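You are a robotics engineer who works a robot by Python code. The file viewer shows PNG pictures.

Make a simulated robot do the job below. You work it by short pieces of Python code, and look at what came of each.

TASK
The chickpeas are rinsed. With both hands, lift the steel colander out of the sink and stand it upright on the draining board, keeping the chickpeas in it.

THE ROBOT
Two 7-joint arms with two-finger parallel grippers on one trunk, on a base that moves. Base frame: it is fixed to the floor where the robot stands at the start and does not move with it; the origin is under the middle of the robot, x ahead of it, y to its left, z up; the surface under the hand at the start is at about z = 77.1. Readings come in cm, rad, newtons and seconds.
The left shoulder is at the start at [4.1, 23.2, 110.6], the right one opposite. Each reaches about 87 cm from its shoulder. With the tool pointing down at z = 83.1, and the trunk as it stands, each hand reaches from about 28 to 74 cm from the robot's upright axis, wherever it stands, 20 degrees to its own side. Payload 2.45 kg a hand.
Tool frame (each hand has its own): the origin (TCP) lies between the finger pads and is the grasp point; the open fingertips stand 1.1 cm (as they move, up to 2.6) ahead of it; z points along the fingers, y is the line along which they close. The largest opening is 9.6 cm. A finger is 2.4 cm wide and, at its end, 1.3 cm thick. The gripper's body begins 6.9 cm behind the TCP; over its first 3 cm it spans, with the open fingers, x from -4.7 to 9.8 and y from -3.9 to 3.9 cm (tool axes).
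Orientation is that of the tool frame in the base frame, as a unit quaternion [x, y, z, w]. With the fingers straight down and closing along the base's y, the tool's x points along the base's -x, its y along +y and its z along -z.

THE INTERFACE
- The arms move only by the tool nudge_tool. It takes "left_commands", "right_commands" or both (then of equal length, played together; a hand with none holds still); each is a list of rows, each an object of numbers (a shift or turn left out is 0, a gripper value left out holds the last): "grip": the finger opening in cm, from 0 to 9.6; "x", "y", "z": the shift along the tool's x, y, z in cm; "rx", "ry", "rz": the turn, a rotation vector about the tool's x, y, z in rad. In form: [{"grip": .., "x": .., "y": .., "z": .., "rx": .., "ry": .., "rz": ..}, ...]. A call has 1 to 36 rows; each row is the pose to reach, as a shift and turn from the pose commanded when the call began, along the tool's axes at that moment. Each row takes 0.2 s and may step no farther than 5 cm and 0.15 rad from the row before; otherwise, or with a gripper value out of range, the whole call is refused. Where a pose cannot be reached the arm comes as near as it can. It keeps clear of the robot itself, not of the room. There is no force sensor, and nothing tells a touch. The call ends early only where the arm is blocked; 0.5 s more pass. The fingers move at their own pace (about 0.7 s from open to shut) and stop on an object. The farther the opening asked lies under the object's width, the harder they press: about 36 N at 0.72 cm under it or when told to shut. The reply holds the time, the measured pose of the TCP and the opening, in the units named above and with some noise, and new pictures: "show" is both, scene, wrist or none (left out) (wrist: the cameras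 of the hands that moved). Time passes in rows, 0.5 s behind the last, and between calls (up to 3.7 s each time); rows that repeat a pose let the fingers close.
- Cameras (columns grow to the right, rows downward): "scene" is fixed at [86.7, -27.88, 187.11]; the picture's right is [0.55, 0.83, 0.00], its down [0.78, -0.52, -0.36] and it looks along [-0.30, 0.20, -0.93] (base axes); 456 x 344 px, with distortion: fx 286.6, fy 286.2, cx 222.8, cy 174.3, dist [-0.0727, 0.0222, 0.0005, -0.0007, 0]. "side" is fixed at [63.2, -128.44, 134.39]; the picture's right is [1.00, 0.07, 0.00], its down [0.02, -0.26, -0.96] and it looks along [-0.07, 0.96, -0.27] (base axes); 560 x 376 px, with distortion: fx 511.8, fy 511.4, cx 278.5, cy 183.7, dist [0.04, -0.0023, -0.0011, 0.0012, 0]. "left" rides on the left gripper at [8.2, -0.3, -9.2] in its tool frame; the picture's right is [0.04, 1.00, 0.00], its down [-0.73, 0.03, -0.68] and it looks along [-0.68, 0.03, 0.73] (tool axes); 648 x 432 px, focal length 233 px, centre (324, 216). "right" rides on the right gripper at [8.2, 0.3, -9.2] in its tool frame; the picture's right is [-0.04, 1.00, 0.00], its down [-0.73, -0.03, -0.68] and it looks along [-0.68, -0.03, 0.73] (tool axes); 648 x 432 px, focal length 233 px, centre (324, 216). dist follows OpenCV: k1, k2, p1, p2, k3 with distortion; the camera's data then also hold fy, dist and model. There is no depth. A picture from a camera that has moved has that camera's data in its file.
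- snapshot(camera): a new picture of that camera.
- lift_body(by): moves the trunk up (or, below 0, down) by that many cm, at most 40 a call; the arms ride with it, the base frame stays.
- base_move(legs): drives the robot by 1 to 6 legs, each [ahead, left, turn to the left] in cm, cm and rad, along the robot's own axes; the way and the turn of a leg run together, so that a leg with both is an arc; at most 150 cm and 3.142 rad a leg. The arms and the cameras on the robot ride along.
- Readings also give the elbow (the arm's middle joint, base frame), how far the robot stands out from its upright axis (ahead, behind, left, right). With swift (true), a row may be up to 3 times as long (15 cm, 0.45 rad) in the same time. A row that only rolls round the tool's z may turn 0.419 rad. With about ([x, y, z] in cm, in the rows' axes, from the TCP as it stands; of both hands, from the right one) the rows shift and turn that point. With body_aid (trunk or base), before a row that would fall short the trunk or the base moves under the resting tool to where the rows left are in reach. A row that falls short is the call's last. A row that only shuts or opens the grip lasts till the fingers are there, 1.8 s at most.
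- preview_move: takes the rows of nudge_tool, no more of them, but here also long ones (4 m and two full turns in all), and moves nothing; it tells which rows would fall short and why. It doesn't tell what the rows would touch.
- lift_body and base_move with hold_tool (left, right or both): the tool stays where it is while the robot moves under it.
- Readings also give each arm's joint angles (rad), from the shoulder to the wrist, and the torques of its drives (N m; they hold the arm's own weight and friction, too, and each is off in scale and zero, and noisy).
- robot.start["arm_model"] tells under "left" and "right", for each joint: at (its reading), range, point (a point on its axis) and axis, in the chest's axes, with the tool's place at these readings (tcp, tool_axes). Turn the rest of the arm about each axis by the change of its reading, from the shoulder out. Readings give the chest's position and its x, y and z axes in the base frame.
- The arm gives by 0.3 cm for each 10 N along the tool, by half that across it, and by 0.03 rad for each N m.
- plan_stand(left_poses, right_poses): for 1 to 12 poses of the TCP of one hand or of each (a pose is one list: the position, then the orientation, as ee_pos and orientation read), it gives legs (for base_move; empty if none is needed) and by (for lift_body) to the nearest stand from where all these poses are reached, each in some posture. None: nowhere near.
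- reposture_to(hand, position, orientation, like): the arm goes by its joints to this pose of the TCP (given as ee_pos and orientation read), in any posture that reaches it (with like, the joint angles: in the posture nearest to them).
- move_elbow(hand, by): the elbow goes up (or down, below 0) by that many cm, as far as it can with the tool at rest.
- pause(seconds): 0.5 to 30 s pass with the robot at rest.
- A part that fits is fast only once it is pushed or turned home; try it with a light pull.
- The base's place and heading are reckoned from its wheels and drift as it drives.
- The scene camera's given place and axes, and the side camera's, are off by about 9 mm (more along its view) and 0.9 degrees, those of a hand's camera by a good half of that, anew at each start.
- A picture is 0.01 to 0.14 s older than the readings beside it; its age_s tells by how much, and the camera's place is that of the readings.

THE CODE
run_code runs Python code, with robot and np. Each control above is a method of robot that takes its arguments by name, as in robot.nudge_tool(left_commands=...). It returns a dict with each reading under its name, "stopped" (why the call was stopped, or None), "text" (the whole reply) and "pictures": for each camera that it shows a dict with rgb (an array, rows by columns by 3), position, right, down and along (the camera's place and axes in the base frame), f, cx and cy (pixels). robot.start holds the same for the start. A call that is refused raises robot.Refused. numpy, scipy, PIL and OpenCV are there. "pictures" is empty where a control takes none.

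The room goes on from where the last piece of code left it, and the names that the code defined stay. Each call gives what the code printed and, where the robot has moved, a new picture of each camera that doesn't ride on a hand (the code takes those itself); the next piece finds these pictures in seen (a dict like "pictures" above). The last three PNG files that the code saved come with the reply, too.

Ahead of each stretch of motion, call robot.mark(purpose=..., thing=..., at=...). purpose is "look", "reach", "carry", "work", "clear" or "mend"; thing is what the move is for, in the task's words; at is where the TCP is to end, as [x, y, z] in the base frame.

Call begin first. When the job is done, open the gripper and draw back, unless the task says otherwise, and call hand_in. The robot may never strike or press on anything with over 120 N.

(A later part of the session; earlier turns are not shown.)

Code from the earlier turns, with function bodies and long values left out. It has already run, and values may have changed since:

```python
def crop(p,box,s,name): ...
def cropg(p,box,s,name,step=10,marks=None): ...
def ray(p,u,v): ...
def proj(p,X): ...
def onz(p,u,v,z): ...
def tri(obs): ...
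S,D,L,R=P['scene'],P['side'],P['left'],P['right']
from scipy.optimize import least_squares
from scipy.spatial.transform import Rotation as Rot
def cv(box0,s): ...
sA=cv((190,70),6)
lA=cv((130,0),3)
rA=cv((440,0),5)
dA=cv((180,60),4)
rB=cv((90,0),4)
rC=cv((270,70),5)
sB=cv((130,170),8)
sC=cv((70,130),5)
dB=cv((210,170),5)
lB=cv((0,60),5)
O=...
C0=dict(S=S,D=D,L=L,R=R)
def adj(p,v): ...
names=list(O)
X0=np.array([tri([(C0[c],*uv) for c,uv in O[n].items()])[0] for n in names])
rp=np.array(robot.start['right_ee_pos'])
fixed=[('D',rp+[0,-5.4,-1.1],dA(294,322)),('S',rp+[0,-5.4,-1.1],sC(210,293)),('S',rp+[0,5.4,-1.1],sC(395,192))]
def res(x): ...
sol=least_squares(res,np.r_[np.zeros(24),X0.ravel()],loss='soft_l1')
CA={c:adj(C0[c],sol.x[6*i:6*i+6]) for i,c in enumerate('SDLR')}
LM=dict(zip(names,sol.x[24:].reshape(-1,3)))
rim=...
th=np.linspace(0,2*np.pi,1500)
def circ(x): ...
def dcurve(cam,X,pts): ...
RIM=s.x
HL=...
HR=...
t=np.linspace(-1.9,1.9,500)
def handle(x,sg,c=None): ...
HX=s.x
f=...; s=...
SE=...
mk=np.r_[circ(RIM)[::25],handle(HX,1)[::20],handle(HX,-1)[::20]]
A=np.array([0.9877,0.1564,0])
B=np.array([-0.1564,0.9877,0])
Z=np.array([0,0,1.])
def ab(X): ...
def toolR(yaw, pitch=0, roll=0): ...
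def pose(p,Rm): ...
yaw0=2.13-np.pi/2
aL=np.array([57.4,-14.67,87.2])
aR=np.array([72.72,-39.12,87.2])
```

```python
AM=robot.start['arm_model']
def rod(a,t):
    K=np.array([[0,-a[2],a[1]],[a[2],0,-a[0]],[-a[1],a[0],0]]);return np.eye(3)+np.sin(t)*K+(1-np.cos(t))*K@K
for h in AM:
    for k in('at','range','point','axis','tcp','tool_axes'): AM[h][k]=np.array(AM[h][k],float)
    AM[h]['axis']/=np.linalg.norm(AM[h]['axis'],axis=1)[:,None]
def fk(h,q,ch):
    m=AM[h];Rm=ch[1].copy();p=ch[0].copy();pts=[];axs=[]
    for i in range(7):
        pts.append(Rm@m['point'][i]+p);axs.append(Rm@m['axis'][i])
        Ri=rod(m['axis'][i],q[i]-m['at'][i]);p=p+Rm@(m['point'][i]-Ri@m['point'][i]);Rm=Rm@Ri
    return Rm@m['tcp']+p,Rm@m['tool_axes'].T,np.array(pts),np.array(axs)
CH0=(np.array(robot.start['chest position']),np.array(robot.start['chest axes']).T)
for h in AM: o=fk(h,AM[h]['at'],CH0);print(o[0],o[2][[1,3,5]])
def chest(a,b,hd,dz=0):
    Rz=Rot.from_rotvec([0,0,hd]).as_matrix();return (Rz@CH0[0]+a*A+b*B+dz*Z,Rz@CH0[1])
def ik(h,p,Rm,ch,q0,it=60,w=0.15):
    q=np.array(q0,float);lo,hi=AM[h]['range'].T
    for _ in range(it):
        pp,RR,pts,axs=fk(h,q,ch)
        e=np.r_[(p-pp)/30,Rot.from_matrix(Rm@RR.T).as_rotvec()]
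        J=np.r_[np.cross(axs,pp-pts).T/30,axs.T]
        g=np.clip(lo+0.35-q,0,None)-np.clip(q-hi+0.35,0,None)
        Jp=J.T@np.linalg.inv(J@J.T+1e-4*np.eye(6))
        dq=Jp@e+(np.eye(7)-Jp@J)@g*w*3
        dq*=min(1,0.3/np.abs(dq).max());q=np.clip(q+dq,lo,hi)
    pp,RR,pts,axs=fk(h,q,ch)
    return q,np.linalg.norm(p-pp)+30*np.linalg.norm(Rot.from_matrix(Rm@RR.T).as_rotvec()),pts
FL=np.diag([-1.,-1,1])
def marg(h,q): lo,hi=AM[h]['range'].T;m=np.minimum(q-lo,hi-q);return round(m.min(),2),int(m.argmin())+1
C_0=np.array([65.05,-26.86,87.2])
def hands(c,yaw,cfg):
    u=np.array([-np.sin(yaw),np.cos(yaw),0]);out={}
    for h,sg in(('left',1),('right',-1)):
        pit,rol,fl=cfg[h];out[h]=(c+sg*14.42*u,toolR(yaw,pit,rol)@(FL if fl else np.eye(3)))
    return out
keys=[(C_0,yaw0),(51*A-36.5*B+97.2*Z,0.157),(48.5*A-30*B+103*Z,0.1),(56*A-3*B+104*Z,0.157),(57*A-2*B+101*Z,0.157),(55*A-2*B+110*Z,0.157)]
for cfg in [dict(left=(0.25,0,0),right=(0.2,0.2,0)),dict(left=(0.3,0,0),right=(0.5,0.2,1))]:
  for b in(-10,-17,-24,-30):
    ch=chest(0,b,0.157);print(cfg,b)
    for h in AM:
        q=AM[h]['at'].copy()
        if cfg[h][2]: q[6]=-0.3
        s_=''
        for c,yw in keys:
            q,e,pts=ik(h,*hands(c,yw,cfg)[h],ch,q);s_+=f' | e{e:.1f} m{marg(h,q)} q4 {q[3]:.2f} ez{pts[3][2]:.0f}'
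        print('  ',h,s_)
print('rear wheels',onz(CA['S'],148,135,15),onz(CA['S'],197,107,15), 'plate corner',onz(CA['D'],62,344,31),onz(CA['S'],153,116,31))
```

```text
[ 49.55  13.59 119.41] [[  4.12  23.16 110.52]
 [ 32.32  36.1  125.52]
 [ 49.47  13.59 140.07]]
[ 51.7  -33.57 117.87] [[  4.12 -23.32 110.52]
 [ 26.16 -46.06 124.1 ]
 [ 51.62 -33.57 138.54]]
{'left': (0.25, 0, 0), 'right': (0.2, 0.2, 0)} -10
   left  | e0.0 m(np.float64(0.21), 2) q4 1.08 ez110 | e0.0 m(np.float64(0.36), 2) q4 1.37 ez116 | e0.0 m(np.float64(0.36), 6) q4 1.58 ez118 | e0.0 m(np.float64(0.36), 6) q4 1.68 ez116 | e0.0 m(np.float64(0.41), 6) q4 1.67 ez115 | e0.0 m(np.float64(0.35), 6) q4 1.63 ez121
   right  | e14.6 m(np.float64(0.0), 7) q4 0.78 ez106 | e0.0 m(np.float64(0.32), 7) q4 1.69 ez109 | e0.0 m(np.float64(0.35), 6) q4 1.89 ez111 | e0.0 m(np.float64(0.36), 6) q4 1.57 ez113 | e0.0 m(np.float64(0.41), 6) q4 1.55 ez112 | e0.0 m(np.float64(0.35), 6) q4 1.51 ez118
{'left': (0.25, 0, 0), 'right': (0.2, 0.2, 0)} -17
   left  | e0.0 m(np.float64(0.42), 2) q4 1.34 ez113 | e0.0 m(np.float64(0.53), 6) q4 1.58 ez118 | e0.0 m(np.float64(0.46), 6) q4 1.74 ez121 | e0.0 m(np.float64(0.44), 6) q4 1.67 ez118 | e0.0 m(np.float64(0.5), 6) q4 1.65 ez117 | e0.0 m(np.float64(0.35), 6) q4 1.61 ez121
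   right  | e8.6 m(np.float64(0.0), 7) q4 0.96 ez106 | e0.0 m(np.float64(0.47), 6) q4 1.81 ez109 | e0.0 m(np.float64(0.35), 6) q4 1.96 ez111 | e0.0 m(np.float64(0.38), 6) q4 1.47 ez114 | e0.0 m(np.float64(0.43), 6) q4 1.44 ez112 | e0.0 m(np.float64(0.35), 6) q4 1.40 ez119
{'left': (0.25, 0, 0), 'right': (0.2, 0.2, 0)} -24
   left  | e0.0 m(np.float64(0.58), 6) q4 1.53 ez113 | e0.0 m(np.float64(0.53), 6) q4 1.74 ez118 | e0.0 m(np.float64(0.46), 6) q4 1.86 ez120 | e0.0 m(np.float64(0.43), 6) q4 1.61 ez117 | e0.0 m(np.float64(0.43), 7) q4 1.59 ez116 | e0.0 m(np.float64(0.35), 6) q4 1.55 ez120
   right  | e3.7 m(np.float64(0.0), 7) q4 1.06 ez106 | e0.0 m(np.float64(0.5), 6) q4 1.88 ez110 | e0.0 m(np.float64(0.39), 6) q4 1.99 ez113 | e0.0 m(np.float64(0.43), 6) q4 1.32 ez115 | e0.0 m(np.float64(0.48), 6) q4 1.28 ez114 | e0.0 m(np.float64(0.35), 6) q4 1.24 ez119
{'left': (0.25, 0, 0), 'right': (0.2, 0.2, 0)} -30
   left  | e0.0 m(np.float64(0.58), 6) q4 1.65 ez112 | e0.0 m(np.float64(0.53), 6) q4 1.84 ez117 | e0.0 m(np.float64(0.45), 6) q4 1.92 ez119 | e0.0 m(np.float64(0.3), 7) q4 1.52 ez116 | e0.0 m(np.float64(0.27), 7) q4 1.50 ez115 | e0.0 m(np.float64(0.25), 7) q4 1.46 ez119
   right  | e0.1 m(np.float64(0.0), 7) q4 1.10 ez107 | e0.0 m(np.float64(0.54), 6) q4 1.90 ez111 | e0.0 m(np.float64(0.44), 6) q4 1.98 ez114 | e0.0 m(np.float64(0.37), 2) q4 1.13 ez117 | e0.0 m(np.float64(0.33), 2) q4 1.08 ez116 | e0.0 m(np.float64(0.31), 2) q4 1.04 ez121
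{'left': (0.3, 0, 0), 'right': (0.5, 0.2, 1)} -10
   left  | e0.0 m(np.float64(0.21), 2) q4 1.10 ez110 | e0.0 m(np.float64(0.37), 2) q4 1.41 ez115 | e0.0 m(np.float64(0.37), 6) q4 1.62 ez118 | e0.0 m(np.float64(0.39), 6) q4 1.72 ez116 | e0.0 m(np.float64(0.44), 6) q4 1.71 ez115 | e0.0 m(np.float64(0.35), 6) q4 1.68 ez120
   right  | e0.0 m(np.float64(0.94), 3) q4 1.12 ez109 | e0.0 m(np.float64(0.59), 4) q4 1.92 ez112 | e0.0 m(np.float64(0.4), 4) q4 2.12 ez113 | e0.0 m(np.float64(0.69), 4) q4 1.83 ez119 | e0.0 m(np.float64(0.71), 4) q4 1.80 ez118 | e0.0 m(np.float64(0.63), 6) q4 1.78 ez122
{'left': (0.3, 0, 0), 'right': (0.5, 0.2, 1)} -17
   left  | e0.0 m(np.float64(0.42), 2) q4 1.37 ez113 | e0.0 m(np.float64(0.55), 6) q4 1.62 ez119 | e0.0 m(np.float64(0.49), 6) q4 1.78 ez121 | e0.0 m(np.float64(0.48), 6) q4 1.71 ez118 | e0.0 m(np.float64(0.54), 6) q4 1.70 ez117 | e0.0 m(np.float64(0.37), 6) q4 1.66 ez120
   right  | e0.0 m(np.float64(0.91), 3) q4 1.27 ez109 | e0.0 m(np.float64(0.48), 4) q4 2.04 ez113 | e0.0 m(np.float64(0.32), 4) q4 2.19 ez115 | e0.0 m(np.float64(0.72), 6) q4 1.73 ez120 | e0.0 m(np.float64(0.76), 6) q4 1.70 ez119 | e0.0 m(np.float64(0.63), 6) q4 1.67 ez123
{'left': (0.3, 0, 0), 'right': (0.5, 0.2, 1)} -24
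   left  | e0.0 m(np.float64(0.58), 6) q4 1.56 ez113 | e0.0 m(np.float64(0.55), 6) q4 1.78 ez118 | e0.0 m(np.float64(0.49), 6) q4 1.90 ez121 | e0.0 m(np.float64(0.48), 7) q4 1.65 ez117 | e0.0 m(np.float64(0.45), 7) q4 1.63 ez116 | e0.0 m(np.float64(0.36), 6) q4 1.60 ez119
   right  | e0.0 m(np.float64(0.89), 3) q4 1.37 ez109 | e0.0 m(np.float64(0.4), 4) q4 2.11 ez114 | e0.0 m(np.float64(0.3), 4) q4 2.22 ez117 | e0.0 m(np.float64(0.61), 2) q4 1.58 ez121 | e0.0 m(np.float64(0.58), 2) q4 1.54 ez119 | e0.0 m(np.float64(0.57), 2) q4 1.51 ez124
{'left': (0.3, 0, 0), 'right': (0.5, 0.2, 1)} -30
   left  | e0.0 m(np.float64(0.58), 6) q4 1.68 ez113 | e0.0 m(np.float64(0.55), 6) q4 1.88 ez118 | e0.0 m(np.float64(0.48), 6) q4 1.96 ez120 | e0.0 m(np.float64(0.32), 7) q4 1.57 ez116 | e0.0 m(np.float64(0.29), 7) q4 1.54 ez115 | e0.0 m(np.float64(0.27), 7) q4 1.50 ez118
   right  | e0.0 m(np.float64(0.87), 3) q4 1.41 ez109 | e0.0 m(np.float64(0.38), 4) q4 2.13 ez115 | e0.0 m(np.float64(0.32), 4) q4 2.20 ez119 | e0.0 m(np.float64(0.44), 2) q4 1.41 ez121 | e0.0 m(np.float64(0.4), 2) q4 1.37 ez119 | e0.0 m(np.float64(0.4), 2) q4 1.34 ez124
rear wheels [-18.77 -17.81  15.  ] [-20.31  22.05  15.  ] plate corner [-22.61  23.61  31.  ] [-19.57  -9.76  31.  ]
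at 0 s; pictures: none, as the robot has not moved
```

```python
sb=np.array([82.55,-26.55,94.45]);st=np.array([62.48,-35.67,106.37])
dsp=(st-sb)*[1,1,0];dsp/=np.linalg.norm(dsp);nsp=np.array([-dsp[1],dsp[0],0])
def onplane(p,uv,p0,n): o,d=ray(p,*uv);return o+d*((p0-o)@n)/(d@n)
SP=np.array([onplane(CA['D'],dB(*a),sb,nsp) for a in [(980,340),(982,290),(965,240),(910,200),(840,160),(760,135),(680,128),(600,132),(520,135),(528,185)]])
print(SP, ab(SP))
def dens(Pn,st=0.4):
    o=[]
    for a,b in zip(Pn[:-1],Pn[1:]): n=max(2,int(np.linalg.norm(b-a)/st));o+=list(np.linspace(a,b,n))
    return np.array(o)
SPd=dens(SP)
KN=np.r_[dens(np.array([[83.8,-35.5,91],[83.8,-35.5,95.5]])),dens(np.array([[81.1,-18.1,91],[81.1,-18.1,95.5]])),dens(np.array([[83.8,-35.5,91.5],[81.1,-18.1,91.5]]))]
from scipy.spatial import cKDTree
TS=cKDTree(SPd);TK=cKDTree(KN)
def sinkd(X):
    q=ab(X);r=7.5;d=np.abs(q[:,:2]-[55.8,-38.9])-(np.array([17.1,19.7])-r)
    sd=np.linalg.norm(np.maximum(d,0),axis=1)+np.minimum(d.max(1),0)-r   # <0 inside the bowl
    inn=-sd-np.clip(90.9-q[:,2],0,14)*0.08;up=q[:,2]-91.0
    out=np.where(inn>0,np.where(up>0,np.hypot(inn,up),inn),up)
    return np.where(q[:,0]<29,np.hypot(29-q[:,0],np.maximum(up,0)),out)
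def box(x,y,z,st=0.7):
    g=np.meshgrid(*[np.linspace(a,b,max(2,int((b-a)/st)+1)) for a,b in(x,y,z)]);return np.stack([k.ravel() for k in g],1)
def sph(c,r,n=300):
    i=np.arange(n)+.5;ph=np.arccos(1-2*i/n);t_=np.pi*(1+5**.5)*i;return c+r*np.stack([np.cos(t_)*np.sin(ph),np.sin(t_)*np.sin(ph),np.cos(ph)],1)
def handpts(op):
    h=op/2
    return np.r_[box((-1.2,1.2),(-h-1.3,h+1.3),(-1.2,2.6)),box((-1.5,1.5),(-h-2.2,h+2.2),(-3,-1.2)),box((-1.4,1.4),(-max(3.9,h+2.2),max(3.9,h+2.2)),(-7,-3)),box((-4.7,3.7),(-3.9,3.9),(-16,-6.9),1),box((3.7,9.8),(-2,2),(-12,-6.9),1),sph(np.array([0,0,-20.6]),5.8)]
prof=[(11.7,0.9),(11.7,0.3),(11.2,-1),(10.8,-3),(10.1,-5),(9.2,-7),(8.2,-8.5),(8.0,-10.1),(4,-10.1)]
tt=np.linspace(0,2*np.pi,90)
COL=np.concatenate([np.stack([r*np.cos(tt),r*np.sin(tt),z+0*tt],1) for r,z in prof]+[np.stack([4.25*np.sin(t[::15]),sg*(11.6+3.25*np.cos(t[::15])),0*t[::15]],1) for sg in(1,-1)])
def clear(X): return TS.query(X)[0].min()-1.5,TK.query(X)[0].min()-2.8,sinkd(X).min()
CFG=dict(left=(0.2,0,0),right=(0.5,0.2,1))
from scipy.interpolate import PchipInterpolator,CubicSpline
c0=ab(C_0);print(c0)
#            a     b    lift  yaw
W=np.array([[c0[0],c0[1],0,yaw0],[c0[0]-0.3,c0[1],2.5,yaw0-0.02],[55,-37,7,0.36],[50.3,-35.8,11,0.17],[48.3,-31,15,0.10],[49,-23,17.3,0.11],[53.5,-11,17.6,0.15],[57,-3,16.8,0.157],[57.6,-1.5,15.3,0.157]])
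sW=np.r_[0,np.cumsum(np.linalg.norm(np.diff(W*[1,1,1,14],axis=0),axis=1))];print(sW)
path=PchipInterpolator(sW,W)
qq={h:AM[h]['at'].copy() for h in AM};qq['right'][6]=-0.3;ch=chest(0,-17,0.157)
for s_ in np.linspace(0,sW[-1],26):
    a,b,l,yw=path(s_);c=a*A+b*B+(87.2+l)*Z;H=hands(c,yw,CFG)
    o=f'{a:.1f} {b:.1f} {l:.1f} {yw:.2f} col {np.array(clear(COL@Rot.from_rotvec([0,0,yw]).as_matrix().T+c))}'
    for h in H:
        p,Rm=H[h];p=p-0.85*Rm[:,2];qq[h],e,pts=ik(h,p,Rm,ch,qq[h])
        o+=f' {h} {np.array(clear(handpts(2.2 if s_==0 else 0.9)@Rm.T+p))} e{e:.1f} m{marg(h,qq[h])[0]}'
    print(o)
```

```text
[[ 82.44 -26.6   94.46]
 [ 82.35 -26.64  96.7 ]
 [ 81.43 -27.06  99.01]
 [ 78.91 -28.2  101.04]
 [ 75.83 -29.6  103.08]
 [ 72.47 -31.13 104.49]
 [ 69.25 -32.59 105.12]
 [ 66.13 -34.01 105.3 ]
 [ 63.07 -35.4  105.51]
 [ 63.43 -35.24 103.47]] [[ 77.27 -39.17  94.46]
 [ 77.17 -39.19  96.7 ]
 [ 76.19 -39.46  99.01]
 [ 73.53 -40.2  101.04]
 [ 70.27 -41.1  103.08]
 [ 66.72 -42.08 104.49]
 [ 63.3  -43.02 105.12]
 [ 59.99 -43.94 105.3 ]
 [ 56.76 -44.83 105.51]
 [ 57.14 -44.72 103.47]]
[ 60.05 -36.7   87.2 ]
[ 0.    2.53  9.55 16.37 23.01 31.36 44.19 52.96 55.17]
60.0 -36.7 0.0 0.56 col [7.04 3.67 0.88] left [13.58 16.32  0.48] e0.0 m0.43 right [5.39 4.21 1.14] e0.0 m0.92
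59.8 -36.7 2.2 0.54 col [5.75 3.07 1.3 ] left [14.17 16.54  1.48] e0.0 m0.43 right [5.26 5.76 2.43] e0.0 m0.92
59.0 -36.8 3.9 0.51 col [5.69 3.78 2.25] left [14.98 17.22  1.74] e0.0 m0.45 right [4.49 7.89 3.7 ] e0.0 m0.91
57.3 -36.9 5.3 0.45 col [6.94 5.51 3.55] left [16.03 18.44  1.76] e0.0 m0.47 right [ 3.63 10.84  4.38] e0.0 m0.89
55.5 -37.0 6.6 0.38 col [7.47 7.55 4.21] left [16.78 19.8   2.12] e0.0 m0.49 right [ 2.95 13.98  5.33] e0.0 m0.82
53.9 -36.9 7.9 0.32 col [6.66 9.47 4.55] left [17.03 21.08  2.86] e0.0 m0.5 right [ 3.14 16.53  6.31] e0.0 m0.7
52.2 -36.6 9.2 0.25 col [ 5.07 11.32  3.44] left [17.46 22.44  3.68] e0.0 m0.49 right [ 4.13 19.17  7.  ] e0.0 m0.58
50.8 -36.1 10.5 0.19 col [ 3.51 12.79  2.56] left [18.07 23.59  4.76] e0.0 m0.48 right [ 5.32 21.44  8.04] e0.0 m0.48
49.8 -35.3 11.8 0.15 col [ 2.08 13.87  2.12] left [18.99 24.38  6.05] e0.0 m0.47 right [ 6.1  23.01  9.46] e0.0 m0.41
48.9 -33.7 13.3 0.12 col [ 1.45 14.86  2.15] left [20.72 25.45  7.53] e0.0 m0.45 right [ 6.35 24.46 11.6 ] e0.0 m0.35
48.4 -31.8 14.6 0.10 col [ 2.5  15.64  1.8 ] left [22.79 26.59  8.83] e0.0 m0.44 right [ 6.42 25.49 11.99] e0.0 m0.32
48.3 -29.9 15.5 0.10 col [ 4.03 15.84  2.27] left [24.76 27.54  9.73] e0.0 m0.42 right [ 6.44 25.81 12.59] e0.0 m0.31
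48.5 -27.8 16.3 0.10 col [ 5.15 16.03  2.46] left [26.89 28.57 10.52] e0.0 m0.41 right [ 6.33 26.07 13.29] e0.0 m0.31
48.7 -25.6 16.9 0.11 col [ 6.3  16.27  3.01] left [29.07 29.69 11.16] e0.0 m0.4 right [ 6.52 26.37 13.94] e0.0 m0.32
48.9 -23.4 17.3 0.11 col [ 7.73 16.56  3.37] left [31.15 30.83 11.52] e0.0 m0.39 right [ 7.29 26.03 14.43] e0.0 m0.33
49.3 -21.4 17.4 0.11 col [ 9.23 16.8   3.47] left [33.09 31.88 11.62] e0.0 m0.38 right [ 8.38 25.33 14.8 ] e0.0 m0.35
49.9 -19.3 17.5 0.12 col [10.75 16.95  3.55] left [34.95 32.87 11.7 ] e0.0 m0.38 right [ 9.18 24.49 15.36] e0.0 m0.38
50.8 -17.2 17.5 0.13 col [12.33 17.09  3.62] left [36.77 33.84 11.76] e0.0 m0.37 right [ 9.94 23.57 15.8 ] e0.0 m0.42
51.7 -15.1 17.6 0.14 col [14.01 17.3   3.66] left [38.55 34.83 11.81] e0.0 m0.37 right [11.   22.51 14.58] e0.0 m0.47
52.6 -13.1 17.6 0.15 col [15.73 17.63  3.69] left [40.31 35.89 11.84] e0.0 m0.36 right [12.37 21.57 13.56] e0.0 m0.52
53.5 -11.1 17.6 0.15 col [17.44 18.14  3.7 ] left [42.08 37.05 11.85] e0.0 m0.36 right [13.98 20.89 12.77] e0.0 m0.58
54.4 -9.0 17.6 0.15 col [19.21 18.81  3.65] left [43.88 38.3  11.8 ] e0.0 m0.36 right [15.72 20.44 12.21] e0.0 m0.63
55.3 -6.8 17.4 0.15 col [21.   19.58  3.51] left [45.69 39.61 11.66] e0.0 m0.36 right [17.48 20.13 11.64] e0.0 m0.69
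56.2 -4.8 17.2 0.16 col [22.71 20.38  3.26] left [47.42 40.78 11.41] e0.0 m0.37 right [19.15 20.02 11.03] e0.0 m0.7
57.0 -3.0 16.8 0.16 col [24.26 20.71  2.9 ] left [48.97 41.86 11.05] e0.0 m0.37 right [20.61 20.11 10.58] e0.0 m0.7
57.6 -1.5 15.3 0.16 col [25.61 20.74  1.4 ] left [50.14 42.5   9.55] e0.0 m0.4 right [21.49 20.02  9.08] e0.0 m0.72
at 0 s; pictures: none, as the robot has not moved
```

```python
robot.mark(purpose='reach',thing='steel colander',at=[72.7,-39.1,87.9])
r=robot.base_move(legs=[[1.3,-17.0,0.16]])
print(r['text']);last=r
L1=robot.snapshot(camera='left')['pictures']['left'];R1=robot.snapshot(camera='right')['pictures']['right']
def corr(p,c,p0):
    # carry the mount correction found at the start over to a new picture of a hand camera
    F0=np.stack([p0['right'],p0['down'],p0['along']],1);F=np.stack([p['right'],p['down'],p['along']],1);T=F@F0.T
    i='SDLR'.index(c);v=sol.x[6*i:6*i+6]
    return adj(p,np.r_[T@v[:3],T@v[3:]])
mk2=np.r_[mk,np.array(list(LM.values()))]
cropg(L1,(0,0,648,300),2,'a.png',step=50,marks=proj(corr(L1,'L',L),mk2))
cropg(R1,(200,0,648,300),3,'b.png',step=50,marks=proj(corr(R1,'R',R),mk2))
```

```text
t: 2.1
left_ee_pos: [50.06, 3.76, 119.22]
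left_orientation: [-0.077, 0.997, 0.001, -0.001]
left_opening: 9.62
left_joint angles: [2.142, 0.469, -1.401, 1.37, -1.204, 2.012, -2.121]
left_joint torques: [18.72, 2.72, 7.26, -2.23, -0.33, -0.08, 0.08]
left_elbow: [29.12, 23.48, 125.56]
right_ee_pos: [59.37, -42.48, 117.57]
right_orientation: [-0.076, 0.997, 0.001, -0.001]
right_opening: 9.59
right_joint angles: [2.227, 0.812, -1.611, 1.307, -1.278, 2.014, -2.585]
right_joint torques: [16.47, -6.64, 6.33, -3.04, 0.04, 0.19, -0.07]
right_elbow: [35.54, -58.85, 124.35]
trunk travel left (down, up): [-27.5, 29.2]
robot x, y, heading: [2.42, -16.83, 0.155]
stands out: [57.5, 28.9, 43.3, 53.0]
chest position: [5.4, -16.9, 110.66]
chest axes: [[0.983, 0.1519, -0.1033], [-0.1525, 0.9883, 0.0025], [0.1024, 0.0133, 0.9947]]
at 2 s; pictures: scene, side, a.png, b.png
```

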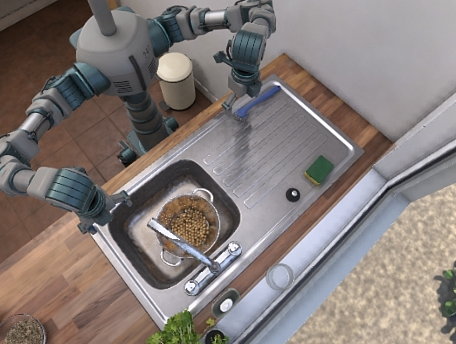

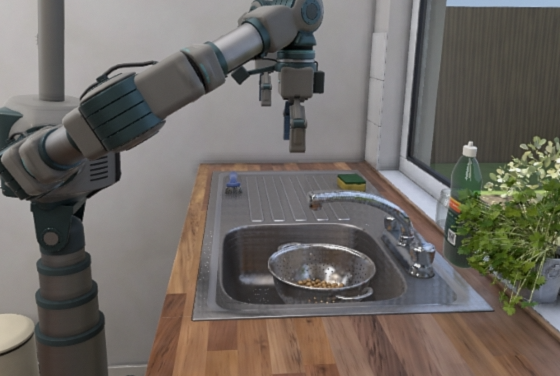

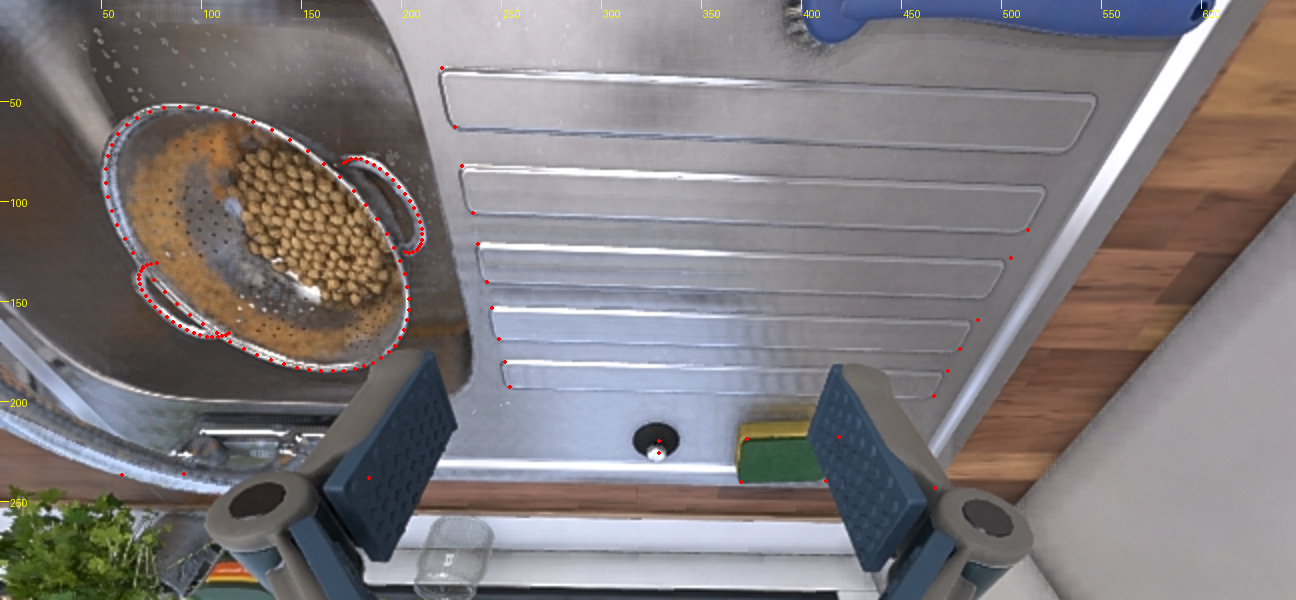

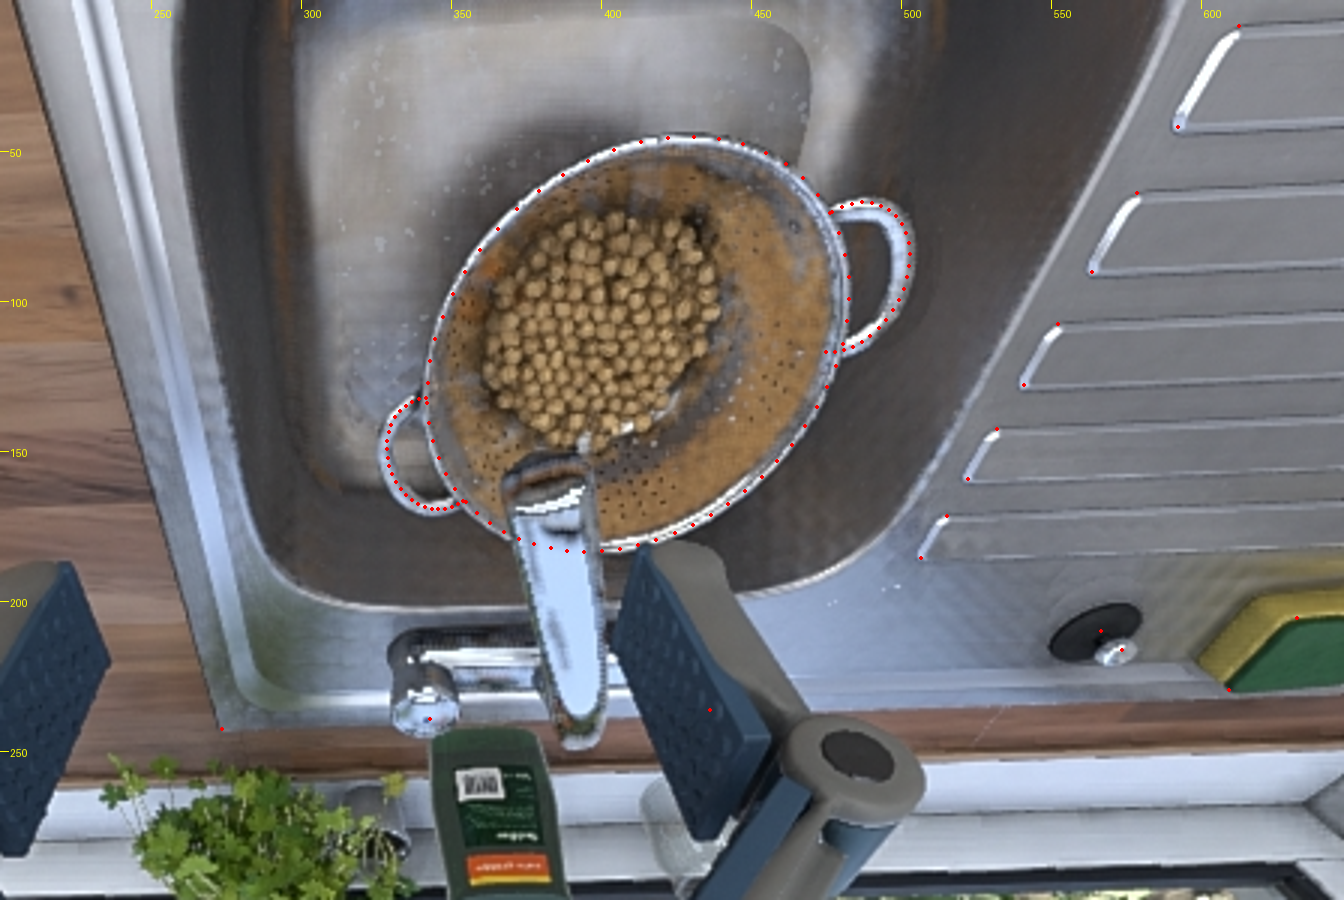

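```python
def meas(r,h): return np.array(r[h+'_ee_pos'],float),Rot.from_quat(r[h+'_orientation']).as_matrix()
def chest_of(r): return (np.array(r['chest position']),np.array(r['chest axes']).T)
def avgpose(n=6):
    rs=[robot.snapshot(camera='side') for _ in range(n)]
    if 'left_ee_pos' not in rs[0]: return None
    return {h:(np.mean([r[h+'_ee_pos'] for r in rs],0),Rot.from_quat([r[h+'_orientation'] for r in rs]).mean().as_matrix()) for h in AM}
CMD=avgpose() or {h:meas(last,h) for h in AM}
print(CMD)
def rows(h,poses,grips=None):
    p0,R0=CMD[h];o=[]
    for i,(p,Rm) in enumerate(poses):
        d=R0.T@(p-p0);rv=Rot.from_matrix(R0.T@Rm).as_rotvec()
        row=dict(zip(['x','y','z','rx','ry','rz'],map(float,np.r_[d,rv])))
        if grips is not None: row['grip']=float(grips[i])
        o.append(row)
    return o
def steps(poses,h):
    ps=[CMD[h]]+list(poses)
    return max(np.linalg.norm(a[0]-b[0]) for a,b in zip(ps,ps[1:])),max(Rot.from_matrix(a[1].T@b[1]).magnitude() for a,b in zip(ps,ps[1:]))
def ss(x): x=np.clip(x,0,1);return x*x*(3-2*x)
def trap(x,k=0.2):
    x=np.clip(x,0,1);v=1/(1-k)
    return np.where(x<k,v*x*x/(2*k),np.where(x>1-k,1-v*(1-x)**2/(2*k),v*(x-k/2)))
G=hands(C_0,yaw0,CFG)
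PRE={h:(G[h][0]-5.8*G[h][1][:,2],G[h][1]) for h in G}
N=30;T=np.arange(1,N+1)/N
def bez(Pn,u):
    Pn=[np.array(p) for p in Pn]
    while len(Pn)>1: Pn=[a*(1-u)+b*u for a,b in zip(Pn,Pn[1:])]
    return Pn[0]
PL={}
# right
p0,R0=CMD['right'];p1,R1_=PRE['right'];out=[]
for x in T:
    u=trap(x/0.86,0.14);tl=ss(x/0.95)
    spin=(yaw0-np.pi-0.155)*u-(yaw0-0.155)
    Rm=toolR(yaw0,0.5*tl,0.2*tl)@Rot.from_rotvec([0,0,-spin]).as_matrix()
    Rm=Rm@Rot.from_rotvec(Rot.from_matrix(toolR(0.155).T@R0).as_rotvec()*(1-u)).as_matrix()
    out.append((bez([p0,p0+[3,-4,-2],p1-9*R1_[:,2]+[1,-1.5,3],p1],ss(x)**1.3),Rm))
PL['right']=out
p0,R0=CMD['left'];p1,R1_=PRE['left'];rv=Rot.from_matrix(R0.T@R1_).as_rotvec()
PL['left']=[(bez([p0,p0+[2,-10,-5],p1-9*R1_[:,2],p1],ss(x)),R0@Rot.from_rotvec(rv*ss(x/0.85)).as_matrix()) for x in T]
gr=9.6+(2.4-9.6)*ss(T/0.6)
ch=chest_of(last)
for h in AM:
    print(h,steps(PL[h],h),np.abs(PL[h][-1][1]-PRE[h][1]).max());q=np.array(last[h+'_joint angles'])
    for i,(p,Rm) in enumerate(PL[h]):
        q,e,pts=ik(h,p,Rm,ch,q,it=15)
        if i%3==2: print(p,np.array(clear(handpts(gr[i])@Rm.T+p)),round(e,1),q,pts[3])
rl,rr=rows('left',PL['left'],gr),rows('right',PL['right'],gr)
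print(robot.preview_move(left_commands=rl,right_commands=rr)['text'])
```

```text
{'left': (array([ 50.06,   3.76, 119.22]), array([[-0.99, -0.15, -0.  ],
       [-0.15,  0.99,  0.  ],
       [ 0.  ,  0.  , -1.  ]])), 'right': (array([ 59.37, -42.48, 117.57]), array([[-0.99, -0.15, -0.  ],
       [-0.15,  0.99,  0.  ],
       [ 0.  ,  0.  , -1.  ]]))}
left (np.float64(1.8600160088723108), 0.026549397855267665) 2.220446049250313e-16
[ 50.23   2.92 118.78] [34.45 35.8  25.15] 0.0 [ 2.5   0.4  -2.01  1.36 -0.84  1.68 -2.29] [ 24.4   20.7  133.81]
[ 50.71   0.65 117.43] [32.5  34.04 23.76] 0.0 [ 2.5   0.36 -2.03  1.39 -0.83  1.62 -2.22] [ 24.97  19.37 134.06]
[ 51.45  -2.6  115.04] [29.57 31.35 21.34] 0.0 [ 2.48  0.3  -2.04  1.41 -0.84  1.54 -2.1 ] [ 26.12  17.39 133.99]
[ 52.39  -6.31 111.64] [26.02 28.11 17.9 ] 0.0 [ 2.45  0.21 -2.06  1.43 -0.87  1.44 -1.97] [ 27.65  14.74 133.53]
[ 53.42  -9.85 107.48] [22.29 24.87 13.74] 0.0 [ 2.4   0.11 -2.09  1.43 -0.9   1.33 -1.83] [ 29.36  11.69 132.53]
[ 54.42 -12.67 103.08] [18.77 22.19  9.34] 0.0 [ 2.35  0.02 -2.13  1.42 -0.93  1.24 -1.71] [ 30.97   8.74 131.02]
[ 55.28 -14.45  99.  ] [16.62 20.49  5.48] 0.0 [ 2.3  -0.05 -2.18  1.39 -0.97  1.17 -1.61] [ 32.28   6.48 129.25]
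[ 55.91 -15.2   95.74] [15.54 19.1   2.91] 0.0 [ 2.21 -0.07 -2.16  1.38 -1.07  1.16 -1.53] [ 33.71   5.98 126.8 ]
[ 56.29 -15.3   93.63] [14.98 18.06  1.78] 0.0 [ 2.14 -0.07 -2.13  1.36 -1.15  1.17 -1.49] [ 34.71   6.32 124.77]
[ 56.42 -15.25  92.88] [14.69 17.74  1.7 ] 0.0 [ 2.11 -0.06 -2.11  1.36 -1.19  1.18 -1.48] [ 35.1    6.63 123.88]
right (np.float64(1.8387810465068184), 0.12927857995428776) 1.1102230246251565e-16
[ 59.46 -42.59 117.51] [ 8.39 27.47 23.87] 0.0 [ 2.57  0.72 -2.25  1.3  -0.95  1.73 -2.58] [ 31.8  -57.23 130.92]
[ 59.87 -43.08 117.17] [ 8.36 25.86 23.34] 0.0 [ 2.57  0.75 -2.23  1.31 -0.96  1.7  -2.22] [ 31.57 -58.18 130.3 ]
[ 60.78 -43.89 116.19] [ 8.16 24.48 22.17] 0.0 [ 2.55  0.8  -2.22  1.33 -0.98  1.64 -1.86] [ 31.39 -59.51 129.16]
[ 62.27 -44.76 114.13] [ 8.06 22.84 20.05] 0.0 [ 2.52  0.85 -2.22  1.34 -0.99  1.55 -1.52] [ 31.34 -60.87 127.64]
[ 64.28 -45.32 110.71] [ 7.18 19.92 16.78] 0.0 [ 2.46  0.91 -2.22  1.36 -1.    1.42 -1.18] [ 31.65 -62.05 125.62]
[ 66.49 -45.25 106.13] [ 6.04 16.   12.69] 0.0 [ 2.37  0.94 -2.22  1.37 -1.01  1.27 -0.84] [ 32.35 -62.78 123.33]
[ 68.49 -44.46 101.1 ] [ 5.6  12.54  7.53] 0.0 [ 2.26  0.95 -2.22  1.38 -1.01  1.1  -0.5 ] [ 33.39 -62.9  121.09]
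[ 69.91 -43.19  96.55] [ 5.82 10.73  4.  ] 0.0 [ 2.15  0.95 -2.22  1.38 -0.99  0.96 -0.21] [ 34.52 -62.54 119.19]
[ 70.66 -41.95  93.36] [5.94 9.47 3.02] 0.0 [ 2.08  0.93 -2.21  1.37 -0.99  0.86 -0.16] [ 35.43 -62.01 117.88]
[ 70.88 -41.42  92.19] [5.86 8.53 2.87] 0.0 [ 2.06  0.92 -2.21  1.37 -0.98  0.83 -0.16] [ 35.85 -61.68 117.44]
every row is in reach
at 2 s; pictures: scene, side
```

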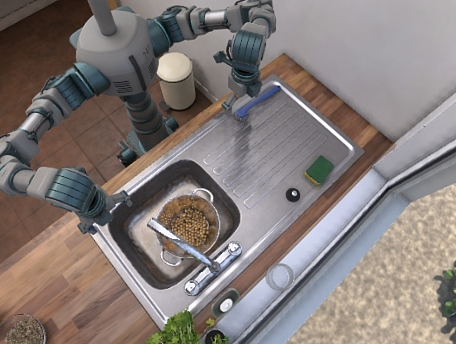

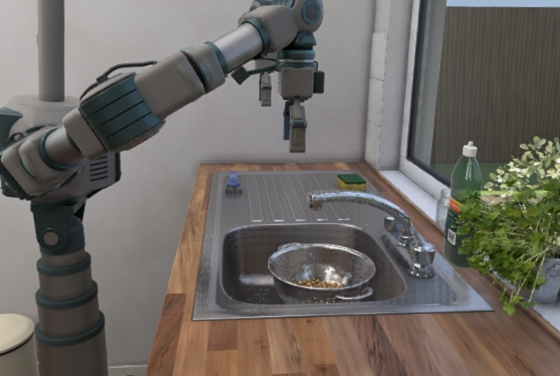

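```python
def go(PL,gr=None,show='wrist'):
    global last
    kw={h+'_commands':rows(h,PL[h],None if gr is None else (gr[h] if isinstance(gr,dict) else gr)) for h in PL}
    r=robot.nudge_tool(show=show,**kw);last=r;print(r['text'])
    for h in PL:
        CMD[h]=PL[h][-1];p,Rm=meas(r,h)
        print(h,'err',p-CMD[h][0],Rot.from_matrix(Rm@CMD[h][1].T).as_rotvec()*57.3)
    return r
robot.mark(purpose='reach',thing='handles of the steel colander',at=[72.4,-39.5,88.0])
r=go(PL,gr)
L2,R2=r['pictures']['left'],r['pictures']['right']
cropg(L2,(124,40,524,340),3,'a.png',step=20,marks=proj(corr(L2,'L',L),mk))
cropg(R2,(124,40,524,340),3,'b.png',step=20,marks=proj(corr(R2,'R',R),mk))
```

```text
t: 9.2
left_ee_pos: [56.2, -14.98, 93.0]
left_orientation: [-0.273, 0.957, 0.027, 0.095]
left_opening: 2.4
left_joint angles: [1.979, 0.033, -1.888, 1.401, -1.412, 1.356, -1.417]
left_joint torques: [19.99, 4.74, 7.82, -3.09, -0.45, -0.06, 0.09]
left_elbow: [36.55, 9.93, 119.88]
right_ee_pos: [70.69, -41.22, 92.43]
right_orientation: [0.934, 0.243, 0.209, -0.159]
right_opening: 2.39
right_joint angles: [2.011, 0.956, -2.091, 1.407, -1.098, 0.883, -0.089]
right_joint torques: [17.34, -4.59, 7.58, -3.9, 0.26, -0.34, -0.16]
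right_elbow: [35.3, -62.35, 116.49]
left joints allow a turn about the tool's z of: [1.571, -4.538]
right joints allow a turn about the tool's z of: [3.316, -2.967]
trunk travel left (down, up): [-27.5, 29.2]
robot x, y, heading: [2.42, -16.83, 0.155]
stands out: [69.2, 28.9, 29.4, 57.5]
chest position: [5.39, -16.93, 110.52]
chest axes: [[0.9828, 0.1519, -0.105], [-0.1525, 0.9883, 0.0027], [0.1042, 0.0133, 0.9945]]
right err [-0.19  0.2   0.24] [-0.26  0.05  0.03]
left err [-0.22  0.27  0.12] [-0.07  0.1  -0.2 ]
at 9 s; pictures: scene, side, a.png, b.png
```

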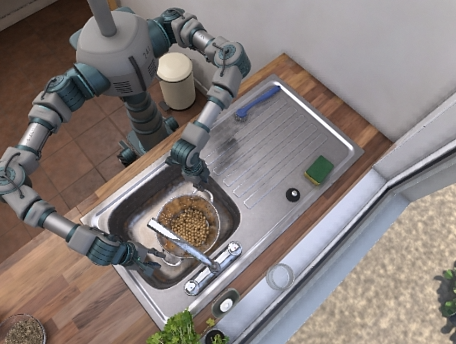

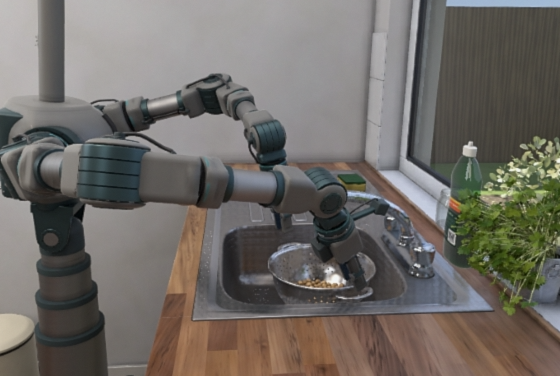

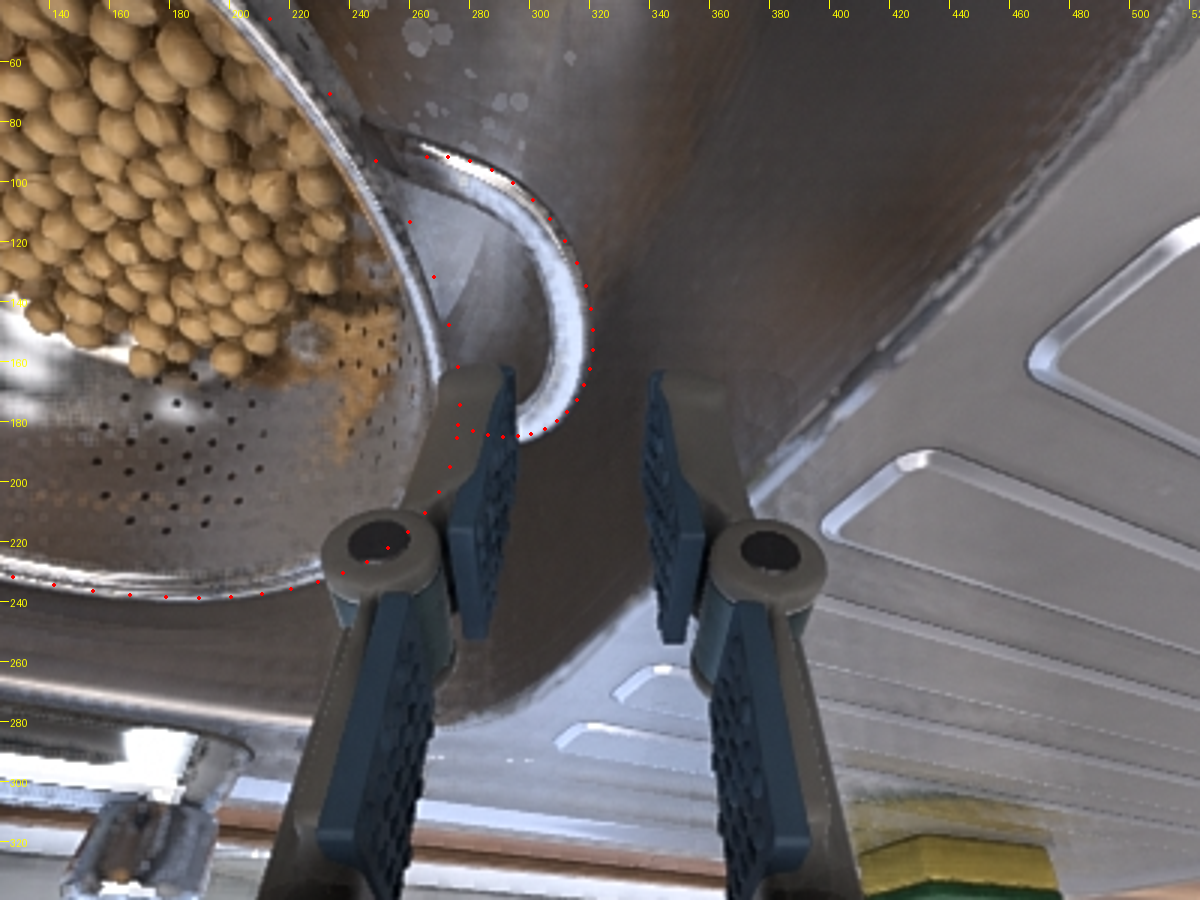

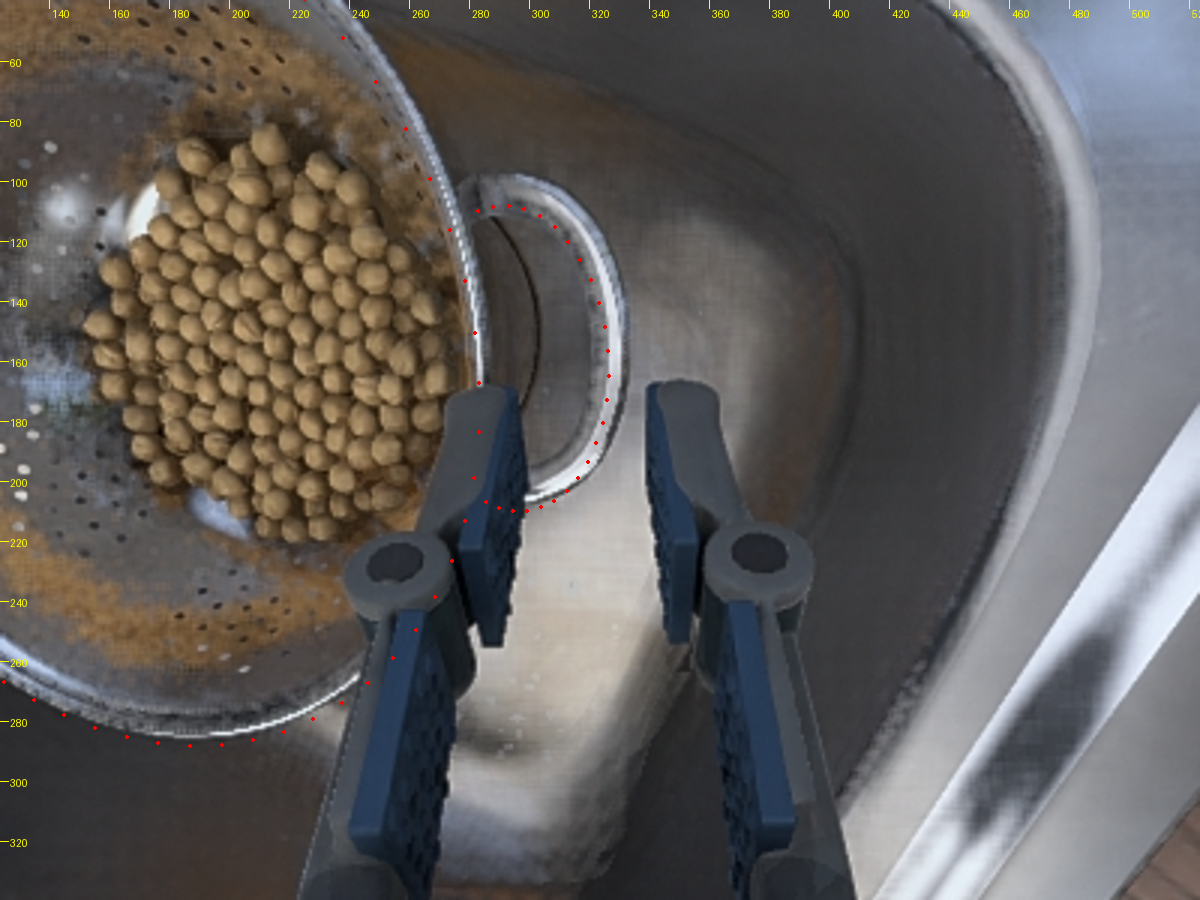

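```python
cA=cv((124,40),3)
pad=dict(left=[((514,372),(650,375)),((517,450),(642,455)),((473,533),(682,535)),((487,638),(664,643)),((355,832),(775,841))],
right=[((517,392),(648,387)),((529,468),(646,465)),((480,543),(676,542)),((502,645),(668,641)),((382,826),(763,820))])
obs=dict(left=dict(rim=[(228,10),(280,70),(330,140),(375,210),(410,280),(432,350),(300,578),(200,587),(100,584),(10,572)],
  h=[(400,150),(450,165),(500,192),(540,230),(562,275),(570,320),(567,365),(552,402),(528,425)]),
 right=dict(rim=[(345,10),(390,80),(430,155),(460,230),(478,300),(483,370),(340,690),(270,720),(200,730),(120,718),(50,682),(5,647)],
  h=[(480,197),(510,193),(545,205),(580,237),(602,285),(610,340),(607,390),(594,440),(570,474),(540,492)]))
cam2=dict(left=corr(L2,'L',L),right=corr(R2,'R',R))
FIT={}
for h,sg in(('left',1),('right',-1)):
    p,Rm=meas(last,h);cam=cam2[h];print(h,'cam in tool',Rm.T@(cam['position']-p))
    for a,b in pad[h]:
        o,d1=ray(cam,*cA(*a));_,d2=ray(cam,*cA(*b));o=Rm.T@(o-p);d1=Rm.T@d1;d2=Rm.T@d2
        d1/=d1[2];d2/=d2[2];k=2.4/(d2[1]-d1[1]);print('   pad mid',o+k*(d1+d2)/2)
    def f(x):
        c=np.r_[x[:3],RIM[3]];hx=HX.copy();hx[0]=x[3];hx[4]=x[2]-0.61
        return np.r_[dcurve(cam,circ(c),[cA(*a) for a in obs[h]['rim']]),dcurve(cam,handle(hx,sg,c),[cA(*a) for a in obs[h]['h']])]
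    s=least_squares(f,np.r_[RIM[:3],2.13],diff_step=1e-3);x=s.x
    c=np.r_[x[:3],RIM[3]];hx=HX.copy();hx[0]=x[3];hx[4]=x[2]-0.61
    ap=handle(hx,sg,c)[250];rp_=x[:3]+sg*RIM[3]*np.array([np.cos(x[3]),np.sin(x[3]),0])
    print(x,np.sqrt(np.mean(s.fun**2)),'apex',ap,'tool',Rm.T@(ap-p),'rim tool',Rm.T@(rp_-p));FIT[h]=(x,ap)
    cropg(L2 if sg>0 else R2,(124,40,524,340),3,h+'.png',step=20,marks=proj(cam,np.r_[circ(c)[::15],handle(hx,sg,c)[::20]]))
```

```text
left cam in tool [ 7.7  -0.43 -8.95]
   pad mid [ 1.37 -0.55  2.  ]
   pad mid [-0.3  -0.57  1.93]
   pad mid [ 2.22 -0.51 -3.07]
   pad mid [ 0.17 -0.51 -2.99]
   pad mid [ 3.7  -0.49 -7.2 ]
[ 65.45 -27.28  87.55   2.13] 1.0460091881119222 apex [ 57.75 -15.1   86.94] tool [-0.04 -0.92  6.19] rim tool [-0.2  -4.02  5.6 ]
right cam in tool [ 8.52  0.32 -9.13]
   pad mid [ 1.73 -0.2   1.99]
   pad mid [-0.25 -0.2   2.26]
   pad mid [ 2.6  -0.13 -2.95]
   pad mid [ 0.47 -0.15 -2.83]
   pad mid [ 4.19  0.   -7.16]
[ 65.35 -26.64  87.29   2.13] 0.9775047509978306 apex [ 73.02 -38.85  86.68] tool [0.08 0.36 6.63] rim tool [ 0.06 -2.8   6.63]
at 9 s; pictures: left.png, right.png
```

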